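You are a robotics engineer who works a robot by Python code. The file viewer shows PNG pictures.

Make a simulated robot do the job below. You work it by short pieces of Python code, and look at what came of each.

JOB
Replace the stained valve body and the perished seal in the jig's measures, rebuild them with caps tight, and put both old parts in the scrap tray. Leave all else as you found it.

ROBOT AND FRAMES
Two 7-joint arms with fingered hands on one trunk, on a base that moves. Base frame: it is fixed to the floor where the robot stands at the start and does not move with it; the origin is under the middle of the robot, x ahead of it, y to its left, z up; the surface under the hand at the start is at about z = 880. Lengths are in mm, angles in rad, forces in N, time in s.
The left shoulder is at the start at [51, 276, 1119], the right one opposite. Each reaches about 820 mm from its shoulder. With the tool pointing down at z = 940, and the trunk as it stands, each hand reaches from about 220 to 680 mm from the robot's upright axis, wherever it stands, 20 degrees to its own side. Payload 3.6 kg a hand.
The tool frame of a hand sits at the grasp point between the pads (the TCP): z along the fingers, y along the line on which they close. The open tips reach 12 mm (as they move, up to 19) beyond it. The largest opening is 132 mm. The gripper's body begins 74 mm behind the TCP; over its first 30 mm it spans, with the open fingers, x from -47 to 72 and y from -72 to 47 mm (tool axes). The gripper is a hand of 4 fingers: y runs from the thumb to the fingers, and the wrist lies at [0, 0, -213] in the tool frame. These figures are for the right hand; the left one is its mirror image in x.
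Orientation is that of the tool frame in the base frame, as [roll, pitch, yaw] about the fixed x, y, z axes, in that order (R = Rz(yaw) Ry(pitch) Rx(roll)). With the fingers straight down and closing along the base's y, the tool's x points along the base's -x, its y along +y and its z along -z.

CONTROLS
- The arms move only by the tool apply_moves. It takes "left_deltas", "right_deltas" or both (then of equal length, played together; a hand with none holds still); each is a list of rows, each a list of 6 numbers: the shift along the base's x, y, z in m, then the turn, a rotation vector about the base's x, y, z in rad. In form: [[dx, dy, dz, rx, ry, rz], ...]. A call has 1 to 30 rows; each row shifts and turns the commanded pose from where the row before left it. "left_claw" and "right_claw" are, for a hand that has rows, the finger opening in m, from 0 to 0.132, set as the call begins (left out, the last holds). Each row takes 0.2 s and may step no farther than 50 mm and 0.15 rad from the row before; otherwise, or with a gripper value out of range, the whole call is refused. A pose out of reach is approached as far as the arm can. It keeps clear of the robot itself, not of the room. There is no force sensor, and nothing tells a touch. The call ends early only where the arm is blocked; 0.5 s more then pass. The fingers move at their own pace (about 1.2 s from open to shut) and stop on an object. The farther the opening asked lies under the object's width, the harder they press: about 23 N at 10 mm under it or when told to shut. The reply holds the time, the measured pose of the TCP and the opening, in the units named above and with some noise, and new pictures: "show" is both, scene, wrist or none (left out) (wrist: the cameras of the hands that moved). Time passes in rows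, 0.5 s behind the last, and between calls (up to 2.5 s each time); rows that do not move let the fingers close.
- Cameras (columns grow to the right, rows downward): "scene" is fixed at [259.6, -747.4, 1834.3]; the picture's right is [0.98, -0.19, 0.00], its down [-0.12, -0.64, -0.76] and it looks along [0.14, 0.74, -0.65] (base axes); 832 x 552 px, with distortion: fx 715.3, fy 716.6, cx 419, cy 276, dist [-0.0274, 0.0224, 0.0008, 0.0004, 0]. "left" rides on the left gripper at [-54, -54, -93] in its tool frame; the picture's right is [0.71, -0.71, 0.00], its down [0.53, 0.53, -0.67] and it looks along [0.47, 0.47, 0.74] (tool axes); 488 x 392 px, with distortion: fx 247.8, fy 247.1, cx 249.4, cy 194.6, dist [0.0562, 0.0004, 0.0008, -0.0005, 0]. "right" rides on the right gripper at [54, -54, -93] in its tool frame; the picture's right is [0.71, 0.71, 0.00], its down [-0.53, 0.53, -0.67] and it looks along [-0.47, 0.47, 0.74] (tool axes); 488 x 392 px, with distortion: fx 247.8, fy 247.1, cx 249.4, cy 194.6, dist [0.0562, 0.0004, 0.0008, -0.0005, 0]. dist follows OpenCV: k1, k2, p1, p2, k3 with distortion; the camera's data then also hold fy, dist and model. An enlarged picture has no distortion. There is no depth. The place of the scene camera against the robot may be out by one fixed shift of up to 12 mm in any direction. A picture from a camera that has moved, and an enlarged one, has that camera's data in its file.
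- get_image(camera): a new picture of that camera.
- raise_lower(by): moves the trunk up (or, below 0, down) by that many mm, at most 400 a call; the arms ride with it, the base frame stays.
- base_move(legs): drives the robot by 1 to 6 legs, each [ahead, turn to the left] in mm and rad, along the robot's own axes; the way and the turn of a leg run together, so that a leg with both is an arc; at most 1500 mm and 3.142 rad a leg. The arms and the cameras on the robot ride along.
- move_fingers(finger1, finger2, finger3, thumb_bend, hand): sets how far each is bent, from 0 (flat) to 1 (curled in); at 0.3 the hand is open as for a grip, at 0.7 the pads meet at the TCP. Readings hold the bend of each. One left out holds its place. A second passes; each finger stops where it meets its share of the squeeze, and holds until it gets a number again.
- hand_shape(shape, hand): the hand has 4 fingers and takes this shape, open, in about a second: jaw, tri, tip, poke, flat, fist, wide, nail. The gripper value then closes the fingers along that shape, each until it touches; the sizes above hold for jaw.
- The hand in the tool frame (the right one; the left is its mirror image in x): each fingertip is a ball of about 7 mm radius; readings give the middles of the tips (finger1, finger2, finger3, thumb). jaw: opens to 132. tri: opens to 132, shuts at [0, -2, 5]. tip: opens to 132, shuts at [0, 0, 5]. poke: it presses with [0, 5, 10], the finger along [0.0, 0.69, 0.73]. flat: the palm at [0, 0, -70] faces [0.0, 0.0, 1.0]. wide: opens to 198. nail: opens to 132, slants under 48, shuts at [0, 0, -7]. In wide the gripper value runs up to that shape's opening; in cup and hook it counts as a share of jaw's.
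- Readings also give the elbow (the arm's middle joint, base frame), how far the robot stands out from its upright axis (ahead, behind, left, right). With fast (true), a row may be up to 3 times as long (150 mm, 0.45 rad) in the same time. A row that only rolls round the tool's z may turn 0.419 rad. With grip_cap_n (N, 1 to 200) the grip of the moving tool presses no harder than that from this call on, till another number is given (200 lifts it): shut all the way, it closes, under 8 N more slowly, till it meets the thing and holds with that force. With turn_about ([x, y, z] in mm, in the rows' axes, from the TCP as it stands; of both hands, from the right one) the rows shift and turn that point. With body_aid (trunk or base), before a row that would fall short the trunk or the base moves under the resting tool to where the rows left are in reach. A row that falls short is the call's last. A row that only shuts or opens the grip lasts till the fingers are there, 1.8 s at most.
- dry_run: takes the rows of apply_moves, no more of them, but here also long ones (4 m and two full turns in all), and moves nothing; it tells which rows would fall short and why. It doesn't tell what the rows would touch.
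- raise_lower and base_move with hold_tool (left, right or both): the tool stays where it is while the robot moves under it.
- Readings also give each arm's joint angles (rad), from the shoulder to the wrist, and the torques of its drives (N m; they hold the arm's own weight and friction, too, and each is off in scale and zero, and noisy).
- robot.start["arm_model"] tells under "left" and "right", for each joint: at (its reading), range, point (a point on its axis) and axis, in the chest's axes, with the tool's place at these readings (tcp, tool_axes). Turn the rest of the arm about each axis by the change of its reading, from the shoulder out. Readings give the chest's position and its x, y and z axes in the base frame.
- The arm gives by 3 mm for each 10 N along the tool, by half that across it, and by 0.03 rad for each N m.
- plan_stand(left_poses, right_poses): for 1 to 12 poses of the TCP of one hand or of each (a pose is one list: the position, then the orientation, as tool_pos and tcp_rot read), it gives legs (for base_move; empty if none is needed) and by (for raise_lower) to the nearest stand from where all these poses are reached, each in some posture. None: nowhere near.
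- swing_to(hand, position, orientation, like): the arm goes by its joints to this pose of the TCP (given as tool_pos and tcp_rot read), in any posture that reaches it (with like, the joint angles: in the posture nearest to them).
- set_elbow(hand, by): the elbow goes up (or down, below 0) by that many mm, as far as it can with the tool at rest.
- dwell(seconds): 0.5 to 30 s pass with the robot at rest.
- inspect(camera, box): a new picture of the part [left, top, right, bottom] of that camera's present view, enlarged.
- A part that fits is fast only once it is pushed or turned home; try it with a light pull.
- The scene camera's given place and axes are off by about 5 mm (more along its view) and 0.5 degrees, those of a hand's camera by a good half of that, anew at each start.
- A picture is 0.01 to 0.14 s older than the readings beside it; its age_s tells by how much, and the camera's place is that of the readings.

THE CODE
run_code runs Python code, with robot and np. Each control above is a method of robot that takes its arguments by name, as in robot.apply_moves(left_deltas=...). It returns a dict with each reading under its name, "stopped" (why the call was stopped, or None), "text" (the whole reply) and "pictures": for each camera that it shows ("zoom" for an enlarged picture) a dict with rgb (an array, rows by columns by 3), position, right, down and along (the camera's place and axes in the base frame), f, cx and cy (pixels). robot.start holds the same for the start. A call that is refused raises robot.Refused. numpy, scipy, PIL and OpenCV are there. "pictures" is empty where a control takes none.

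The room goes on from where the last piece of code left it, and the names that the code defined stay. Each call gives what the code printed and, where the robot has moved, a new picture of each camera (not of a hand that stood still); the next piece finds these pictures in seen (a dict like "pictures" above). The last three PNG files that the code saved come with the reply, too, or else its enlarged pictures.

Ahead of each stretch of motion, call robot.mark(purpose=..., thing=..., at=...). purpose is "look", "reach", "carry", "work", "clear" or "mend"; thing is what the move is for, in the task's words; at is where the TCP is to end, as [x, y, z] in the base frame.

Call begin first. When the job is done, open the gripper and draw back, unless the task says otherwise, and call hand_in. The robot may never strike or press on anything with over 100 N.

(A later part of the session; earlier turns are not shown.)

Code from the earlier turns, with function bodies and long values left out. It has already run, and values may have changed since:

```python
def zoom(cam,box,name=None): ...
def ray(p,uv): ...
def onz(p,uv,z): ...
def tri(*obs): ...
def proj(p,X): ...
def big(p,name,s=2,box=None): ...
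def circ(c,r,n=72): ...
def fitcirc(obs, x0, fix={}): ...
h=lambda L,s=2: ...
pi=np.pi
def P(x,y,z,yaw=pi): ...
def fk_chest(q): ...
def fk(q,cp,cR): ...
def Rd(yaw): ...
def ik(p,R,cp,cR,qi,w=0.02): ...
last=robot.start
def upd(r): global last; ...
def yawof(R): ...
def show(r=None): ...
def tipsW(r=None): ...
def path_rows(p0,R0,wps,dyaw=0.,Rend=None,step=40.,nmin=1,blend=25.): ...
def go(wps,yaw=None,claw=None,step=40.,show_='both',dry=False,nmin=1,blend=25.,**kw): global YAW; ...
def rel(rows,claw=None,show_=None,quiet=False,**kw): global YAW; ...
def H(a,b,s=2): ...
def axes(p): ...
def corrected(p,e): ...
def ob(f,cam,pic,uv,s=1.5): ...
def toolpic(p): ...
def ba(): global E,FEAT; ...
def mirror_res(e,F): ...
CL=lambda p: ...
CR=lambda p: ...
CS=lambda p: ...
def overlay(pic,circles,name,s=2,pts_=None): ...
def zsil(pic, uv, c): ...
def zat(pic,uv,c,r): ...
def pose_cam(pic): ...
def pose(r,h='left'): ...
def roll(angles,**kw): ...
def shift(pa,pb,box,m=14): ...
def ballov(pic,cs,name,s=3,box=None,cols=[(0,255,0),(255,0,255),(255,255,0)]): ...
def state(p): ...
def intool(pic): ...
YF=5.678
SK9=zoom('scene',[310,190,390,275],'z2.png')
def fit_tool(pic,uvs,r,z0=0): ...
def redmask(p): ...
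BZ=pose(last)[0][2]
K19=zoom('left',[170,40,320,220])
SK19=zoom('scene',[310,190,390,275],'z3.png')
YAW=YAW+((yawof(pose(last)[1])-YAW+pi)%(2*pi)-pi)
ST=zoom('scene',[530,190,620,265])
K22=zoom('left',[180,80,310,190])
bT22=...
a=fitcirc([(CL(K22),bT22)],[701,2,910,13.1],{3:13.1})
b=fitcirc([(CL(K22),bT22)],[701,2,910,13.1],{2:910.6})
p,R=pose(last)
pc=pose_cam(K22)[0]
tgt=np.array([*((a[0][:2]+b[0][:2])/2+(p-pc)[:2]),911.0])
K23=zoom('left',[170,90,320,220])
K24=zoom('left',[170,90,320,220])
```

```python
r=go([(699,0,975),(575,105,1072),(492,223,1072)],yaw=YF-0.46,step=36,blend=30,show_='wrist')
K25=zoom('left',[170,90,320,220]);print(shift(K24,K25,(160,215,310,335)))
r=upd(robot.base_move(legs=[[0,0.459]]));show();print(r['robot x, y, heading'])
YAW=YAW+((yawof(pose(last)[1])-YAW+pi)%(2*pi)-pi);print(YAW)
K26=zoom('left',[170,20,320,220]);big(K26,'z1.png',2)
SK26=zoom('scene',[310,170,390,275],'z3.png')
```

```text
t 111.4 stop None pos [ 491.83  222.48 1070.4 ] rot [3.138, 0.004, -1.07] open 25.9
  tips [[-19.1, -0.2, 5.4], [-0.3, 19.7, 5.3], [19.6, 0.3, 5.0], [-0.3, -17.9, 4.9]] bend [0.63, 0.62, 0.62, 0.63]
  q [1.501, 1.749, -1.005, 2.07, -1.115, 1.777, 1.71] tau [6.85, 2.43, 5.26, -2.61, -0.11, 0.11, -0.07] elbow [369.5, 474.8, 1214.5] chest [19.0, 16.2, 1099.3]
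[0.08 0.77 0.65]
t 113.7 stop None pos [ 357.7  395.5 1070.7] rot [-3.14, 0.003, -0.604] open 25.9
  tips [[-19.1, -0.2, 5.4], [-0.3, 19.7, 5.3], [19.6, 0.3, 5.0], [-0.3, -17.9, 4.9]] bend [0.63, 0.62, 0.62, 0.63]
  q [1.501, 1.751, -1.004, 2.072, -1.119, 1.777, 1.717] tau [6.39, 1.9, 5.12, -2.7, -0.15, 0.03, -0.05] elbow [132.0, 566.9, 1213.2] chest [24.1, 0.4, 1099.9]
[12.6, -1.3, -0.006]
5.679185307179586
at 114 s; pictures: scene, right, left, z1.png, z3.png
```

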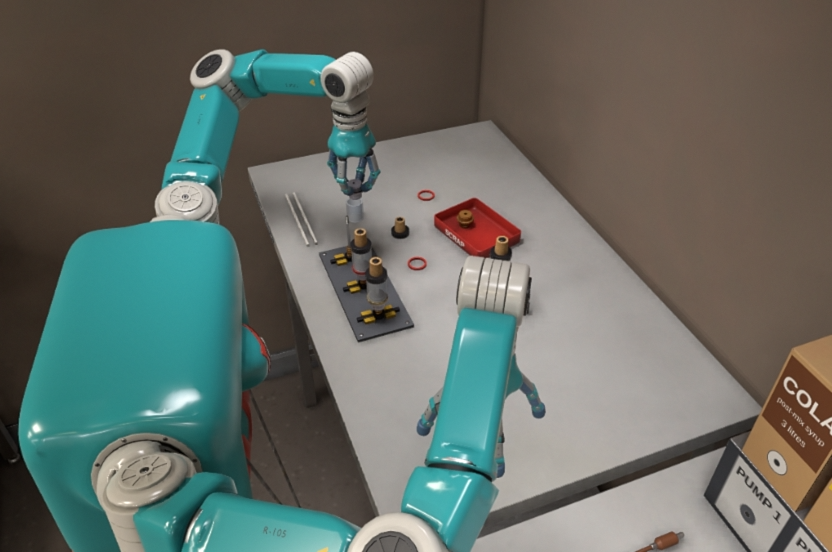

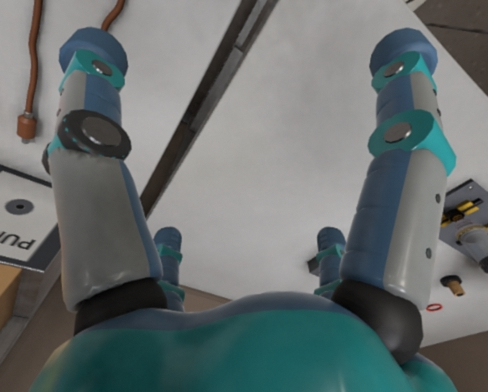

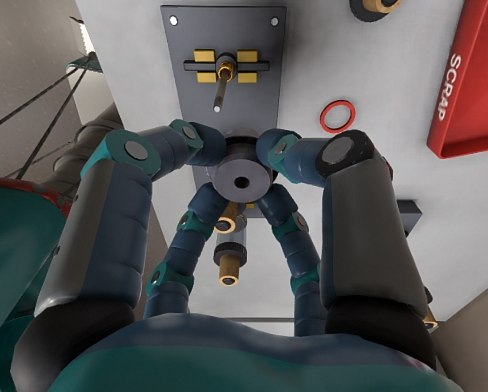

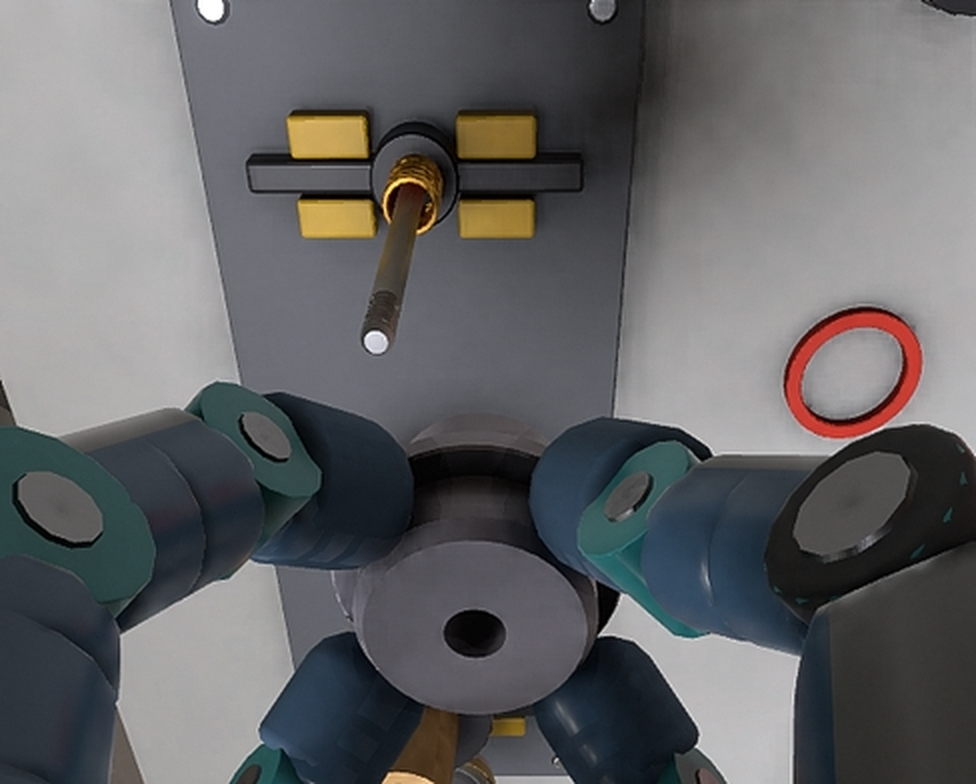

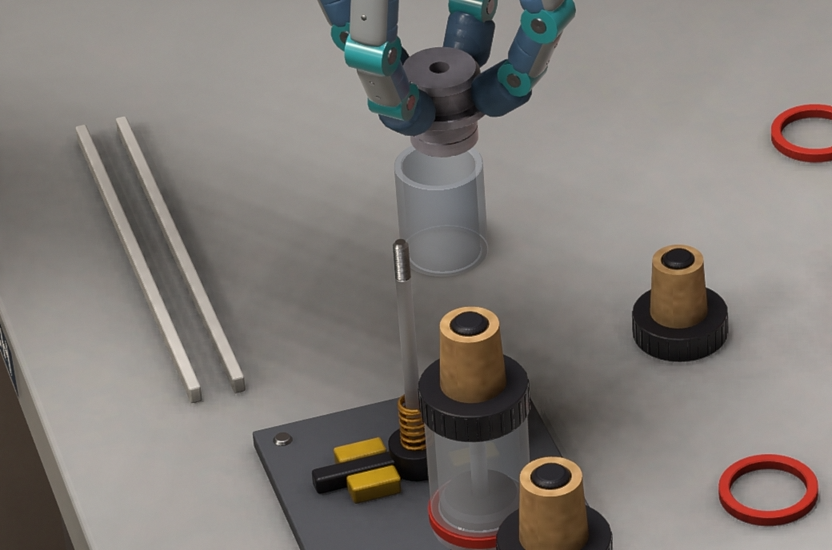

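```python
tip=onz(CL(K26),H(376,342),996.7);print(tip,tri((CL(K26),H(376,342)),(CS(SK26),(400,241.5))),onz(CL(K26),H(414,175),901),onz(CL(K26),H(212,7),889.2),FEAT['sFL'],pose_cam(K26)[0],pose(last)[0])
print('seal',fitcirc([(CL(K26),h([(868,311),(921,355),(840,438),(785,383),(810,330),(897,412)]))],[471,360,885,19.2],{2:885}))
hole_t=onz(intool(K26),H(474.5,633),-0.3);hole_old=onz(intool(K19),H(476,614),-0.3);print(hole_t,hole_old)
p,R=pose(last)
r=go([(338.2,394.5,1050),(338.2,394.5,1036)],step=16)
K27=zoom('left',[170,40,320,220]);big(K27,'z2.png',2)
SK27=zoom('scene',[310,190,390,275],'z3.png')
```

```text
[338.59 394.12 996.7 ] (array([338.09, 394.26, 996.93]), [0.5, 0.5]) [338.24 395.83 901.  ] [287.9  419.22 889.2 ] [286.96 420.14 889.23] [ 357.53  394.31 1071.3 ] [ 357.7  395.5 1070.7]
seal (array([470.41, 361.48, 885.  ,  19.67]), 0.39)
[ 0.06  0.31 -0.3 ] [-0.  -0.2 -0.3]
t 114.8 stop None pos [ 335.72  394.48 1037.28] rot [-3.138, 0.001, -0.606] open 25.9
  tips [[-19.1, -0.2, 5.4], [-0.3, 19.7, 5.3], [19.6, 0.3, 5.0], [-0.3, -17.9, 4.9]] bend [0.63, 0.62, 0.62, 0.63]
  q [1.426, 1.833, -1.028, 2.201, -1.14, 1.658, 1.723] tau [5.38, 2.24, 4.5, -2.96, -0.3, -0.11, -0.01] elbow [108.2, 570.4, 1215.3] chest [23.6, 0.5, 1098.8]
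at 115 s; pictures: scene, left, z2.png, z3.png
```

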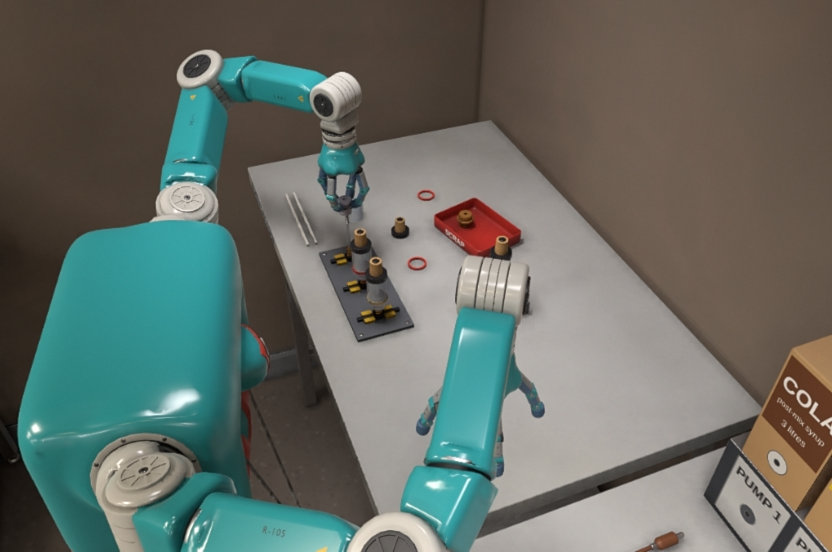

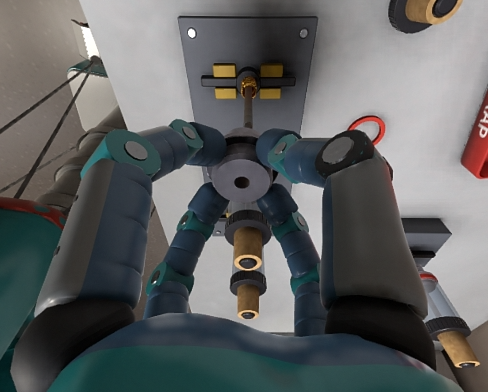

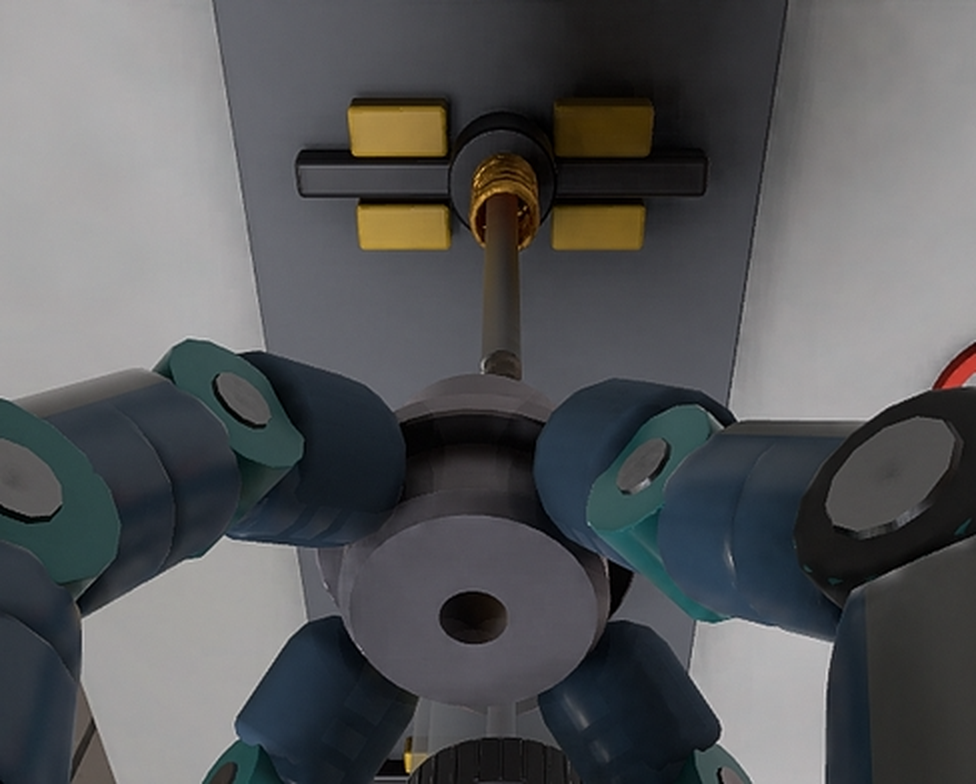

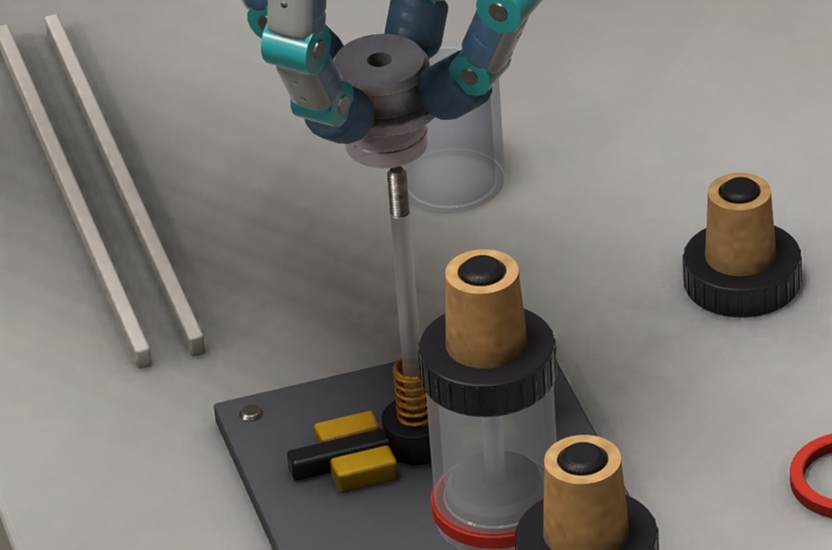

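```python
def relpos(pic,uv,z):
    return onz(CL(pic),uv,z)-pose_cam(pic)[0]
for nm,pic,u1,u2 in [('old',K19,H(484.5,334),H(490,165)),('new',K27,H(501,351),H(503,175))]:
    print(nm,pose_cam(pic)[0],relpos(pic,u1,981),relpos(pic,u2,901))
print('scene old',onz(CS(SK19),(386,45),1041.9),'new',onz(CS(SK27),(378.5,60),1037.4))
b2=fitcirc([(CS(SK27),[(346,146),(353,158),(370,165),(388,167),(408,164),(421,156),(428,143)])],[336,394.5,1007,12.4],{1:394.5});print(b2)
r=rel([[1.5,0,-3],[0.9,0,-3]],show_='wrist')
K28=zoom('left',[170,40,320,220]);big(K28,'z2.png',2)
SK28=zoom('scene',[310,190,390,275],'z3.png')
```

```text
old [ 337.89  394.69 1041.67] [ -0.38   3.3  -60.67] [  -0.22    2.52 -140.67]
new [ 335.25  393.96 1037.55] [  2.07   3.09 -56.55] [   2.36    2.39 -136.55]
scene old [ 337.66  394.62 1041.9 ] new [ 335.04  393.84 1037.4 ]
(array([ 335.74,  394.5 , 1006.64,   12.35]), 0.22)
t 115.7 stop None pos [ 339.11  394.42 1030.44] rot [-3.138, 0.003, -0.604] open 25.9
  tips [[-19.9, -0.2, 4.9], [-0.3, 19.7, 5.3], [19.6, 0.3, 5.0], [-0.3, -17.9, 4.9]] bend [0.62, 0.62, 0.62, 0.62]
  q [1.412, 1.826, -1.035, 2.201, -1.157, 1.642, 1.723] tau [5.77, 2.93, 4.76, -2.55, -0.24, 0.05, -0.05] elbow [110.5, 569.8, 1215.1] chest [24.4, -0.4, 1099.6]
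at 116 s; pictures: scene, left, z2.png, z3.png
```

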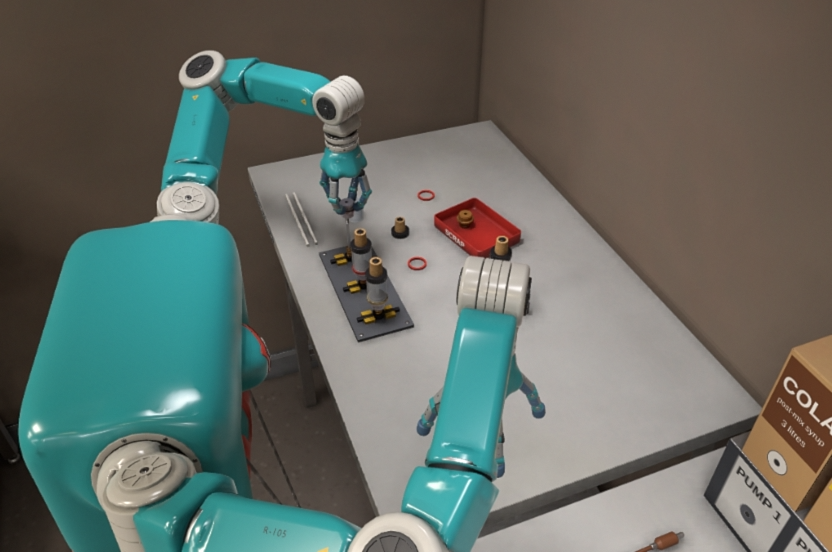

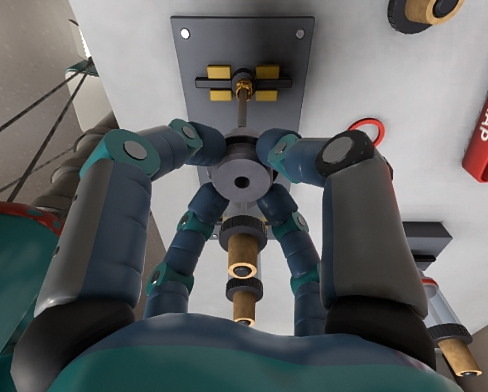

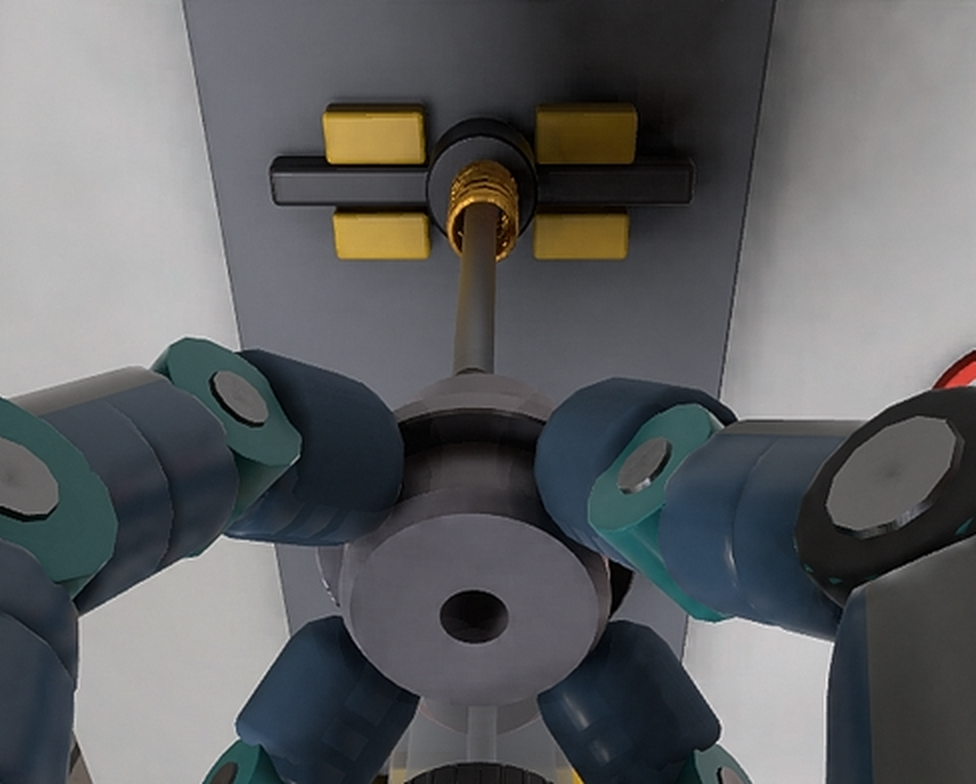

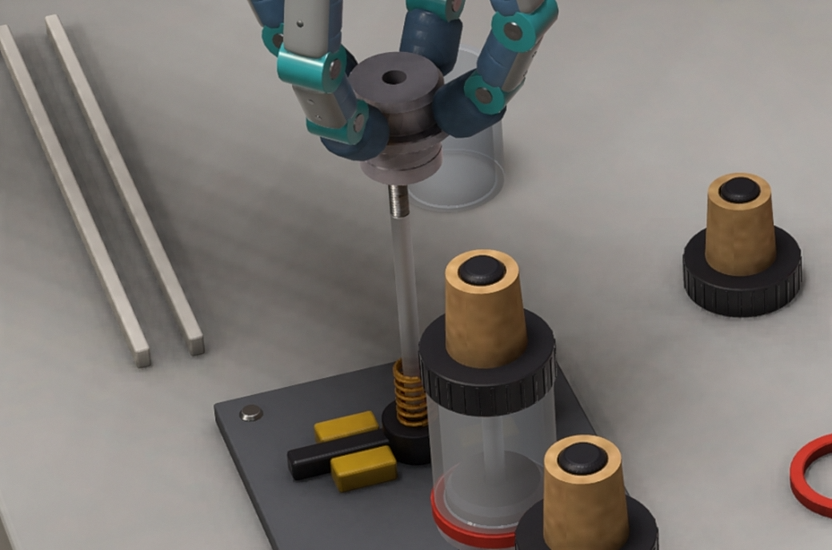

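```python
print('scene',onz(CS(SK28),(393.5,77.5),pose_cam(K28)[0][2]),pose_cam(K28)[0],relpos(K28,H(474,369),981),relpos(K28,H(482,183),901))
r=rel([[-0.9,0,-4],[0,0,-5]],show_='wrist')
K29=zoom('left',[170,40,320,220]);big(K29,'z2.png',2)
SK29=zoom('scene',[310,190,390,275],'z3.png');print(shift(SK28,SK29,(365,55,435,100),30),pose_cam(K29)[0])
```

```text
scene [ 339.1   394.85 1029.87] [ 339.51  393.73 1029.87] [ -1.76   3.44 -48.87] [  -1.87    2.64 -128.87]
t 116.5 stop None pos [ 339.37  392.78 1020.75] rot [-3.14, 0.003, -0.604] open 26.4
  tips [[-19.9, -0.2, 4.9], [-0.3, 19.7, 5.3], [20.3, 0.3, 3.9], [-0.3, -17.9, 4.9]] bend [0.62, 0.62, 0.62, 0.62]
  q [1.393, 1.827, -1.045, 2.217, -1.173, 1.616, 1.724] tau [5.53, 3.14, 5.0, -2.21, -0.19, -0.04, 0.02] elbow [111.6, 573.0, 1211.7] chest [24.5, -0.4, 1099.6]
[ 0.64 26.53  0.97] [ 338.94  392.25 1020.8 ]
at 117 s; pictures: scene, left, z2.png, z3.png
```

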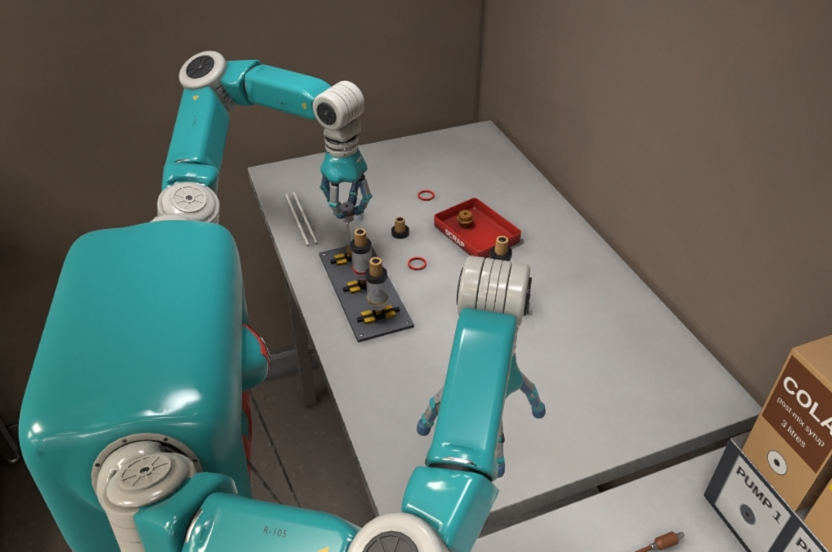

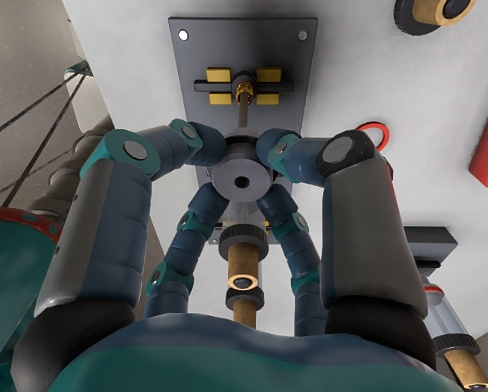

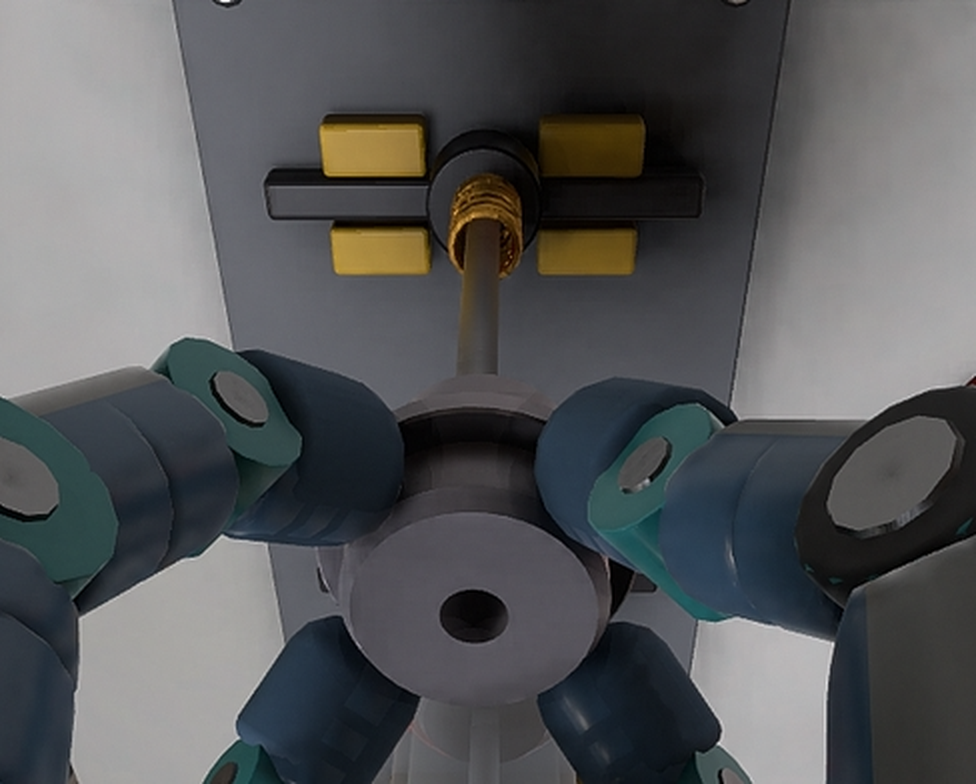

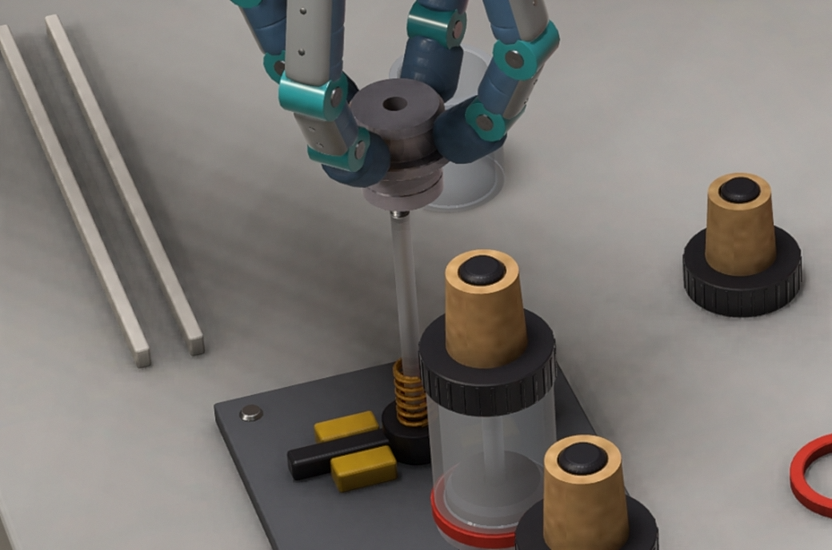

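```python
r=rel([[-1.0,1.4,-1],[0,0,-4],[0,0,-5]],show_='wrist')
K30=zoom('left',[170,40,320,220]);big(K30,'z2.png',2)
SK30=zoom('scene',[310,190,390,275],'z3.png');print(shift(K29,K30,(185,265,295,345)),shift(SK29,SK30,(365,80,435,125),35),pose_cam(K30)[0])
```

```text
t 117.5 stop None pos [ 337.36  395.39 1010.86] rot [-3.138, 0.003, -0.604] open 26.4
  tips [[-19.9, -0.2, 4.9], [-0.3, 19.7, 5.3], [20.3, 0.3, 3.9], [-0.3, -17.9, 4.9]] bend [0.62, 0.62, 0.62, 0.62]
  q [1.37, 1.836, -1.056, 2.231, -1.19, 1.587, 1.721] tau [4.99, 3.97, 4.48, -2.34, -0.23, -0.06, 0.0] elbow [108.8, 572.9, 1213.6] chest [24.4, -0.4, 1099.6]
[ 0.   -0.01  1.  ] [-2.44 22.98  0.98] [ 337.52  395.17 1011.31]
at 117 s; pictures: scene, left, z2.png, z3.png
```

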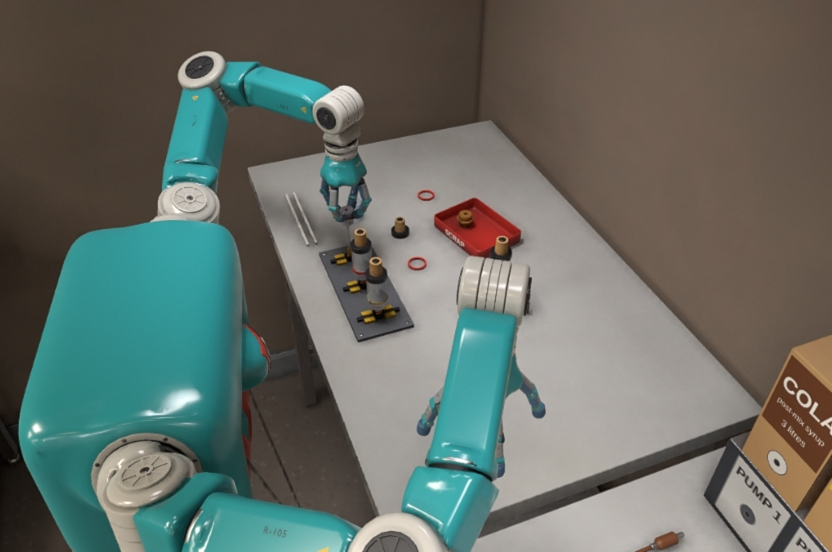

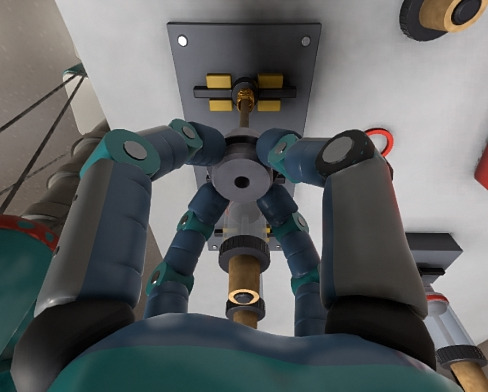

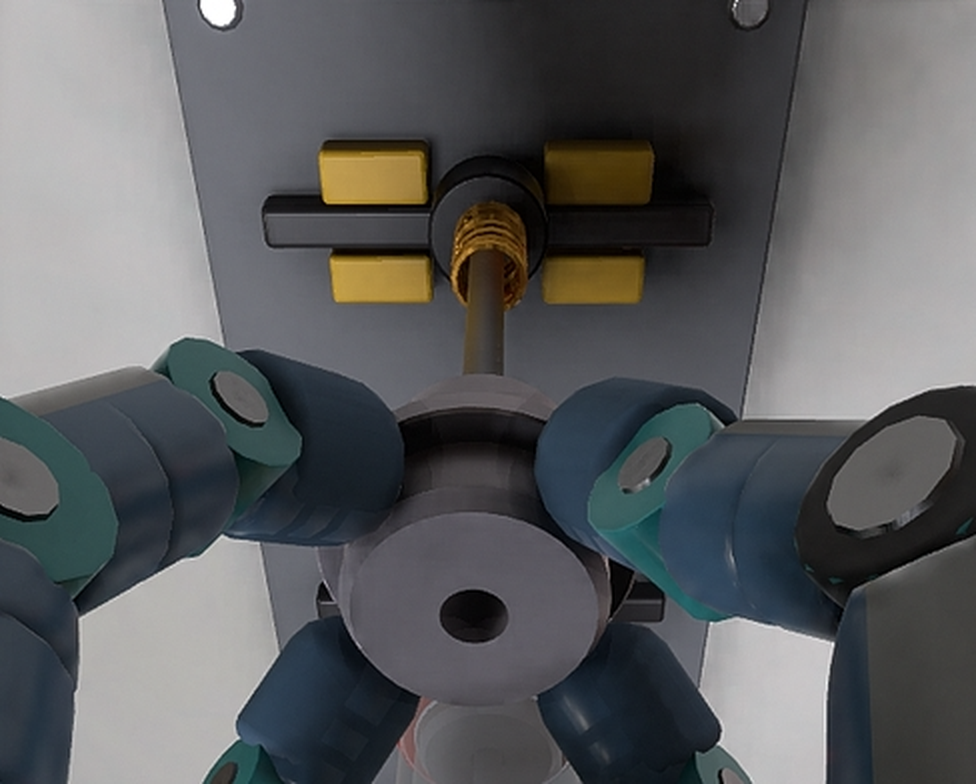

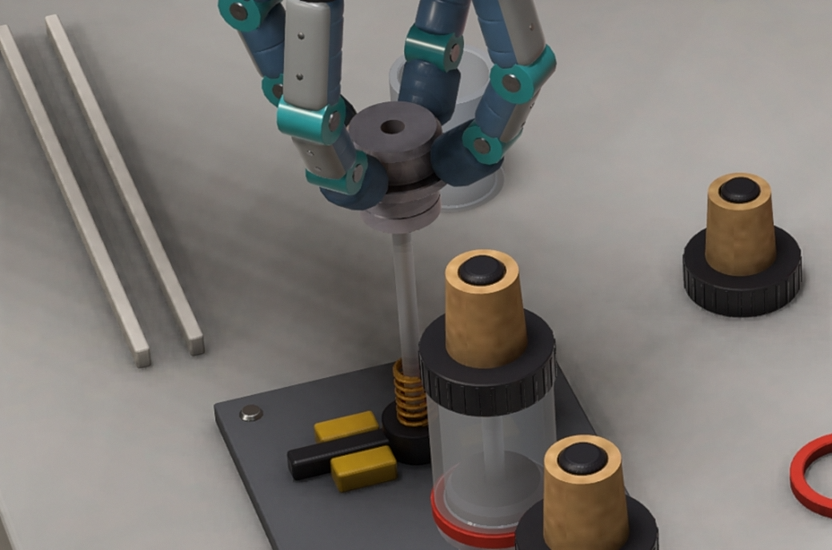

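```python
r=rel([[0.2,-0.3,-6],[0,0,-10]],show_='wrist')
K31=zoom('left',[170,40,320,220]);s_=shift(K30,K31,(185,255,295,290));print(s_)
if abs(s_[1])<2:
    r=rel([[0,0,-10],[0,0,-14],[0,0,-10]],show_='wrist')
K32=zoom('left',[170,90,320,220]);big(K32,'z2.png',2)
SK32=zoom('scene',[310,190,390,275],'z3.png');big(K31,'z1.png',2)
```

```text
t 118.2 stop None pos [337.22 394.11 994.78] rot [-3.14, 0.003, -0.606] open 26.4
  tips [[-19.9, -0.2, 4.9], [-0.3, 19.7, 5.3], [20.3, 0.3, 3.9], [-0.3, -17.9, 4.9]] bend [0.62, 0.62, 0.62, 0.62]
  q [1.337, 1.838, -1.073, 2.253, -1.223, 1.541, 1.726] tau [5.01, 3.75, 4.53, -1.81, -0.24, -0.02, 0.03] elbow [107.3, 572.5, 1209.3] chest [24.5, -0.4, 1099.6]
[ 0.06 -0.04  0.99]
t 119.1 stop None pos [337.45 393.61 959.75] rot [-3.14, 0.003, -0.604] open 26.4
  tips [[-19.9, -0.2, 4.9], [-0.3, 19.7, 5.3], [20.3, 0.3, 3.9], [-0.3, -17.9, 4.9]] bend [0.62, 0.62, 0.62, 0.62]
  q [1.264, 1.827, -1.114, 2.286, -1.302, 1.45, 1.74] tau [5.33, 3.72, 4.77, -1.84, -0.27, -0.02, -0.1] elbow [111.9, 572.9, 1202.6] chest [24.5, -0.4, 1099.6]
at 119 s; pictures: scene, left, z2.png, z3.png, z1.png
```

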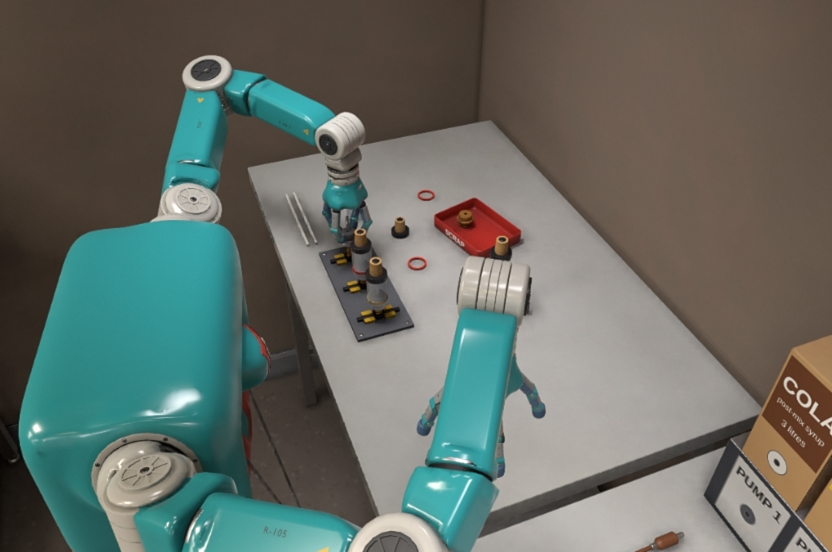

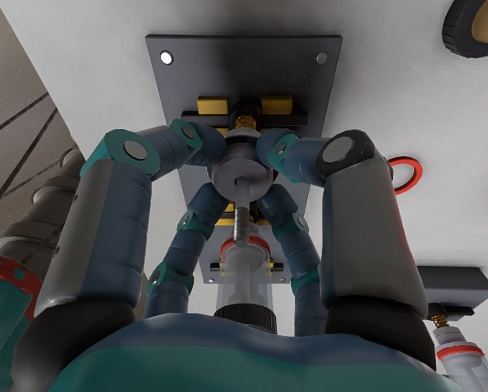

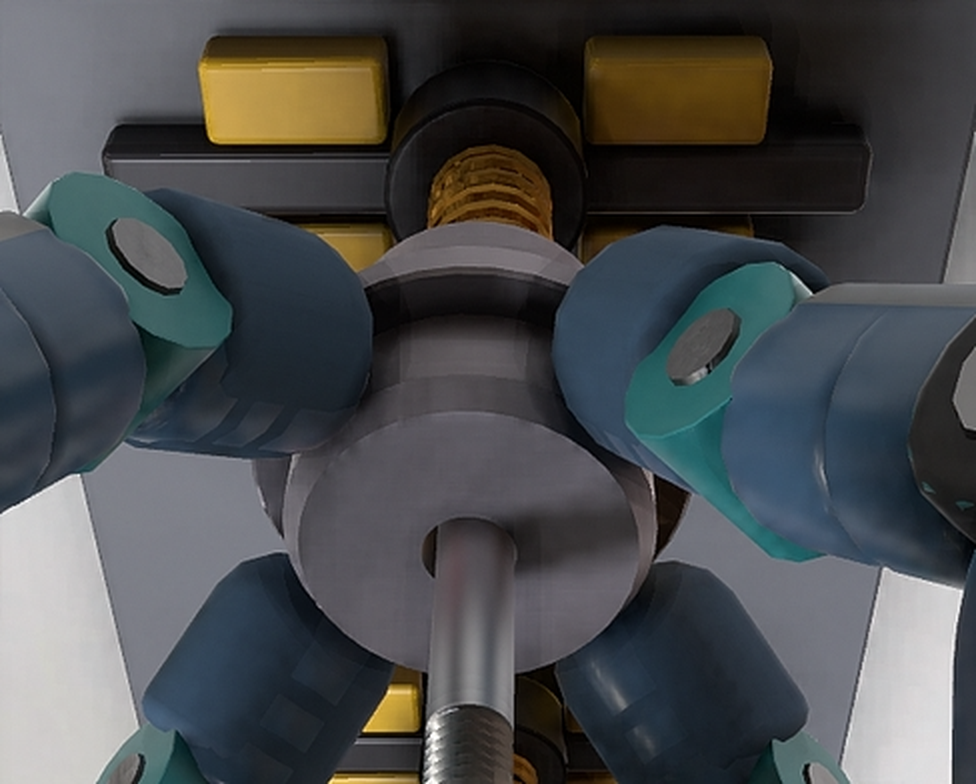

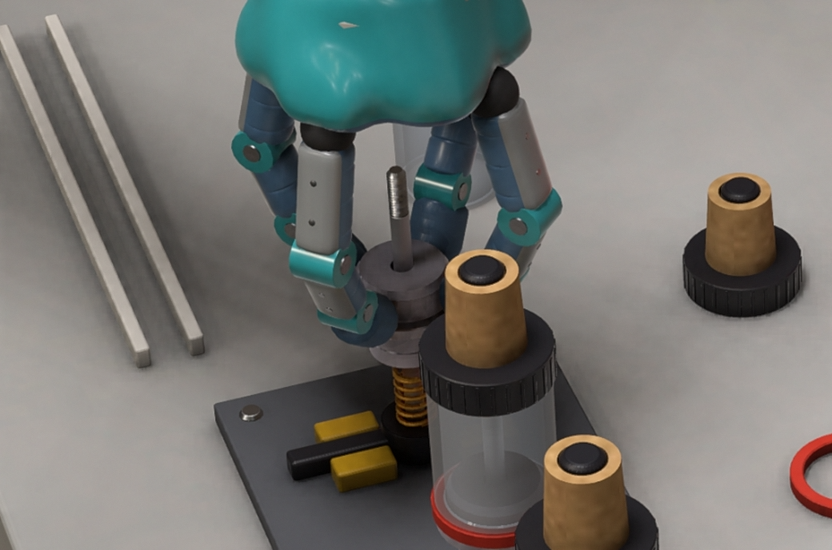

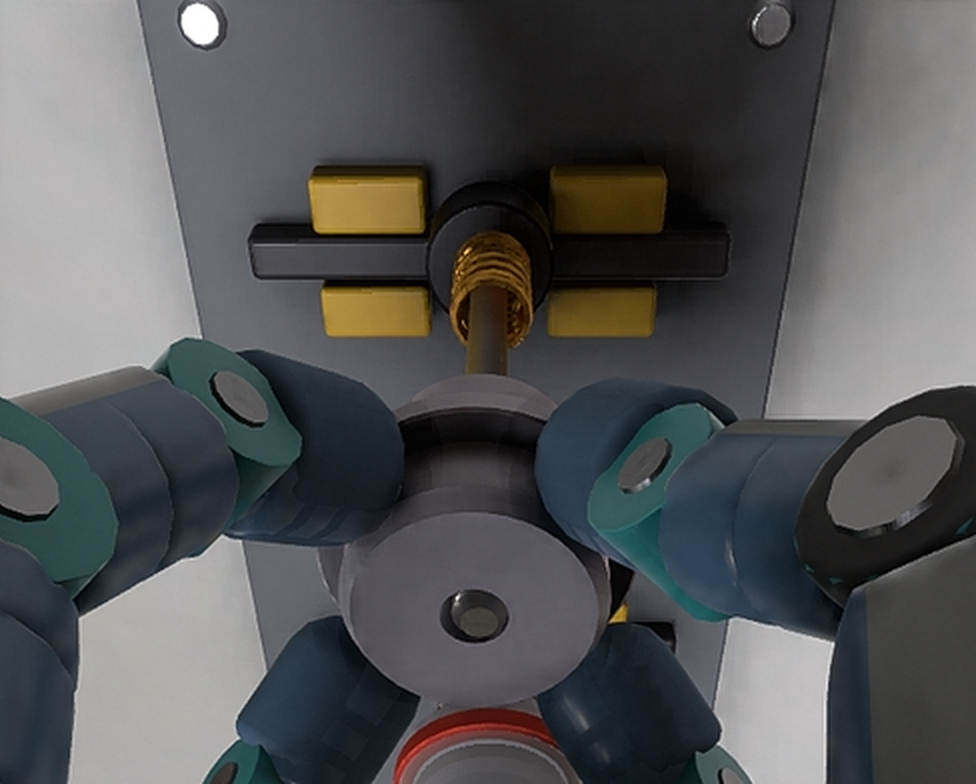

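```python
r=rel([[0.4,0.6,-4],[0,0,-5],[0,0,-3],[0,0,-1.2]],show_='wrist')
K33=zoom('left',[170,90,320,220]);big(K33,'z2.png',2);print(shift(K32,K33,(160,205,310,250)),BZ)
SK33=zoom('scene',[310,190,390,275],'z3.png')
```

```text
t 120.1 stop None pos [338.61 395.26 947.28] rot [-3.14, 0.003, -0.604] open 26.4
  tips [[-19.9, -0.2, 4.9], [-0.3, 19.7, 5.3], [20.3, 0.3, 3.9], [-0.3, -17.9, 4.9]] bend [0.62, 0.62, 0.62, 0.62]
  q [1.236, 1.819, -1.129, 2.288, -1.335, 1.419, 1.742] tau [5.33, 4.51, 5.15, -1.31, -0.26, -0.03, -0.01] elbow [112.8, 578.0, 1198.6] chest [24.4, -0.4, 1099.6]
[-0.35  0.21  0.93] 946.7182343607864
at 120 s; pictures: scene, left, z2.png, z3.png
```

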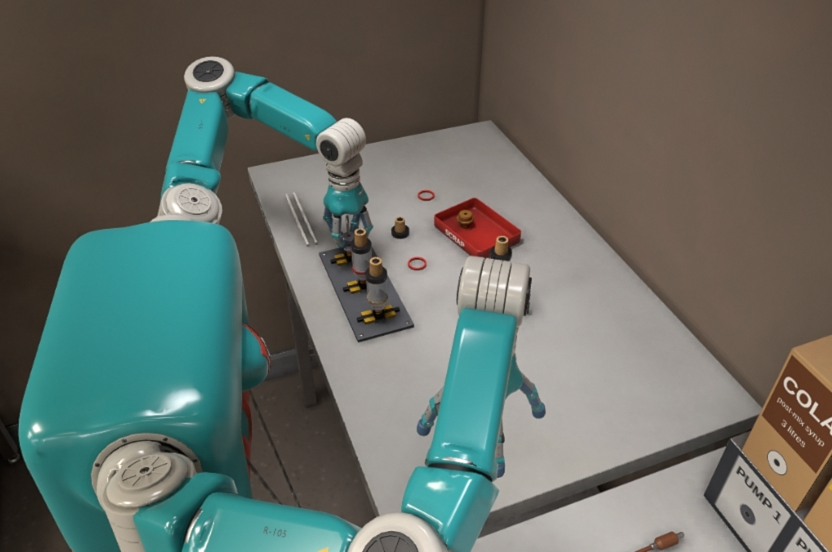

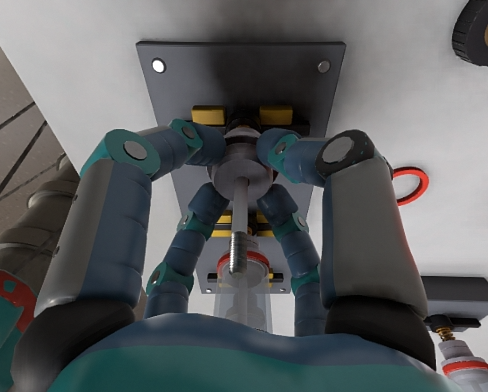

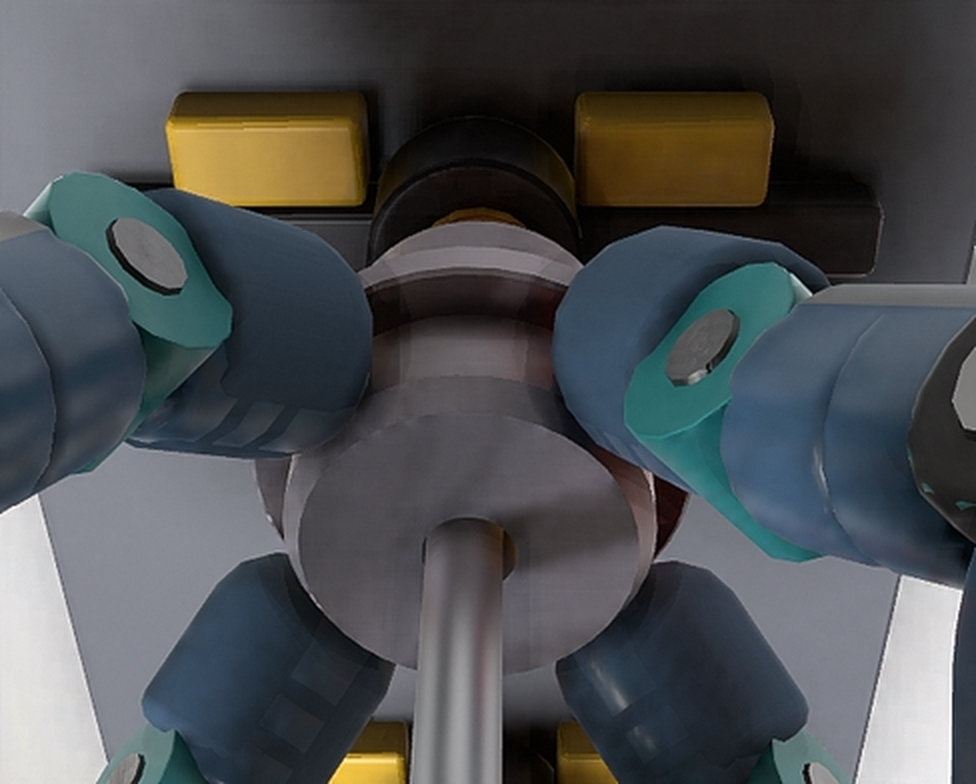

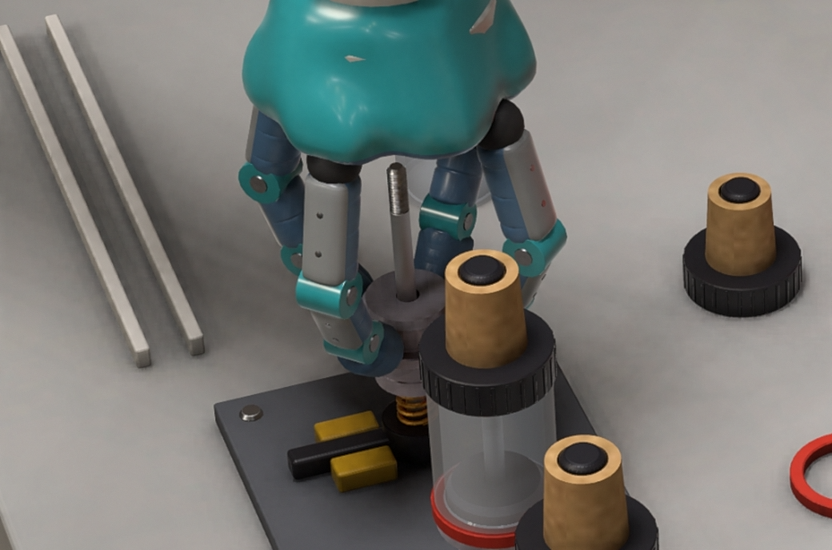

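```python
rel([[-0.4,-0.6,-1.0]],quiet=True)
robot.mark(purpose='clear',thing='new valve body',at=[338,394.5,1026])
r=rel([[0,0,0]],claw=50,show_='wrist')
K34=zoom('left',[170,90,320,220]);big(K34,'z2.png',2)
SK34=zoom('scene',[310,190,390,275],'z3.png')
print(shift(SK9,SK34,(385,160,412,225)),shift(SK9,SK34,(378,284,425,312)))
```

```text
t 121.8 stop None pos [337.27 395.55 946.25] rot [-3.14, 0.003, -0.604] open 49.2
  tips [[-31.0, -0.3, 4.3], [-0.1, 31.0, 4.8], [32.5, 0.5, 5.1], [0.0, -33.3, 4.8]] bend [0.55, 0.55, 0.55, 0.55]
  q [1.234, 1.819, -1.129, 2.292, -1.337, 1.417, 1.745] tau [5.85, 4.75, 4.79, -1.51, -0.18, 0.0, -0.02] elbow [112.8, 578.0, 1198.6] chest [24.5, -0.5, 1099.6]
[ 1.51 -0.68  0.92] [ 1.7  -2.33  0.75]
at 122 s; pictures: scene, left, z2.png, z3.png
```

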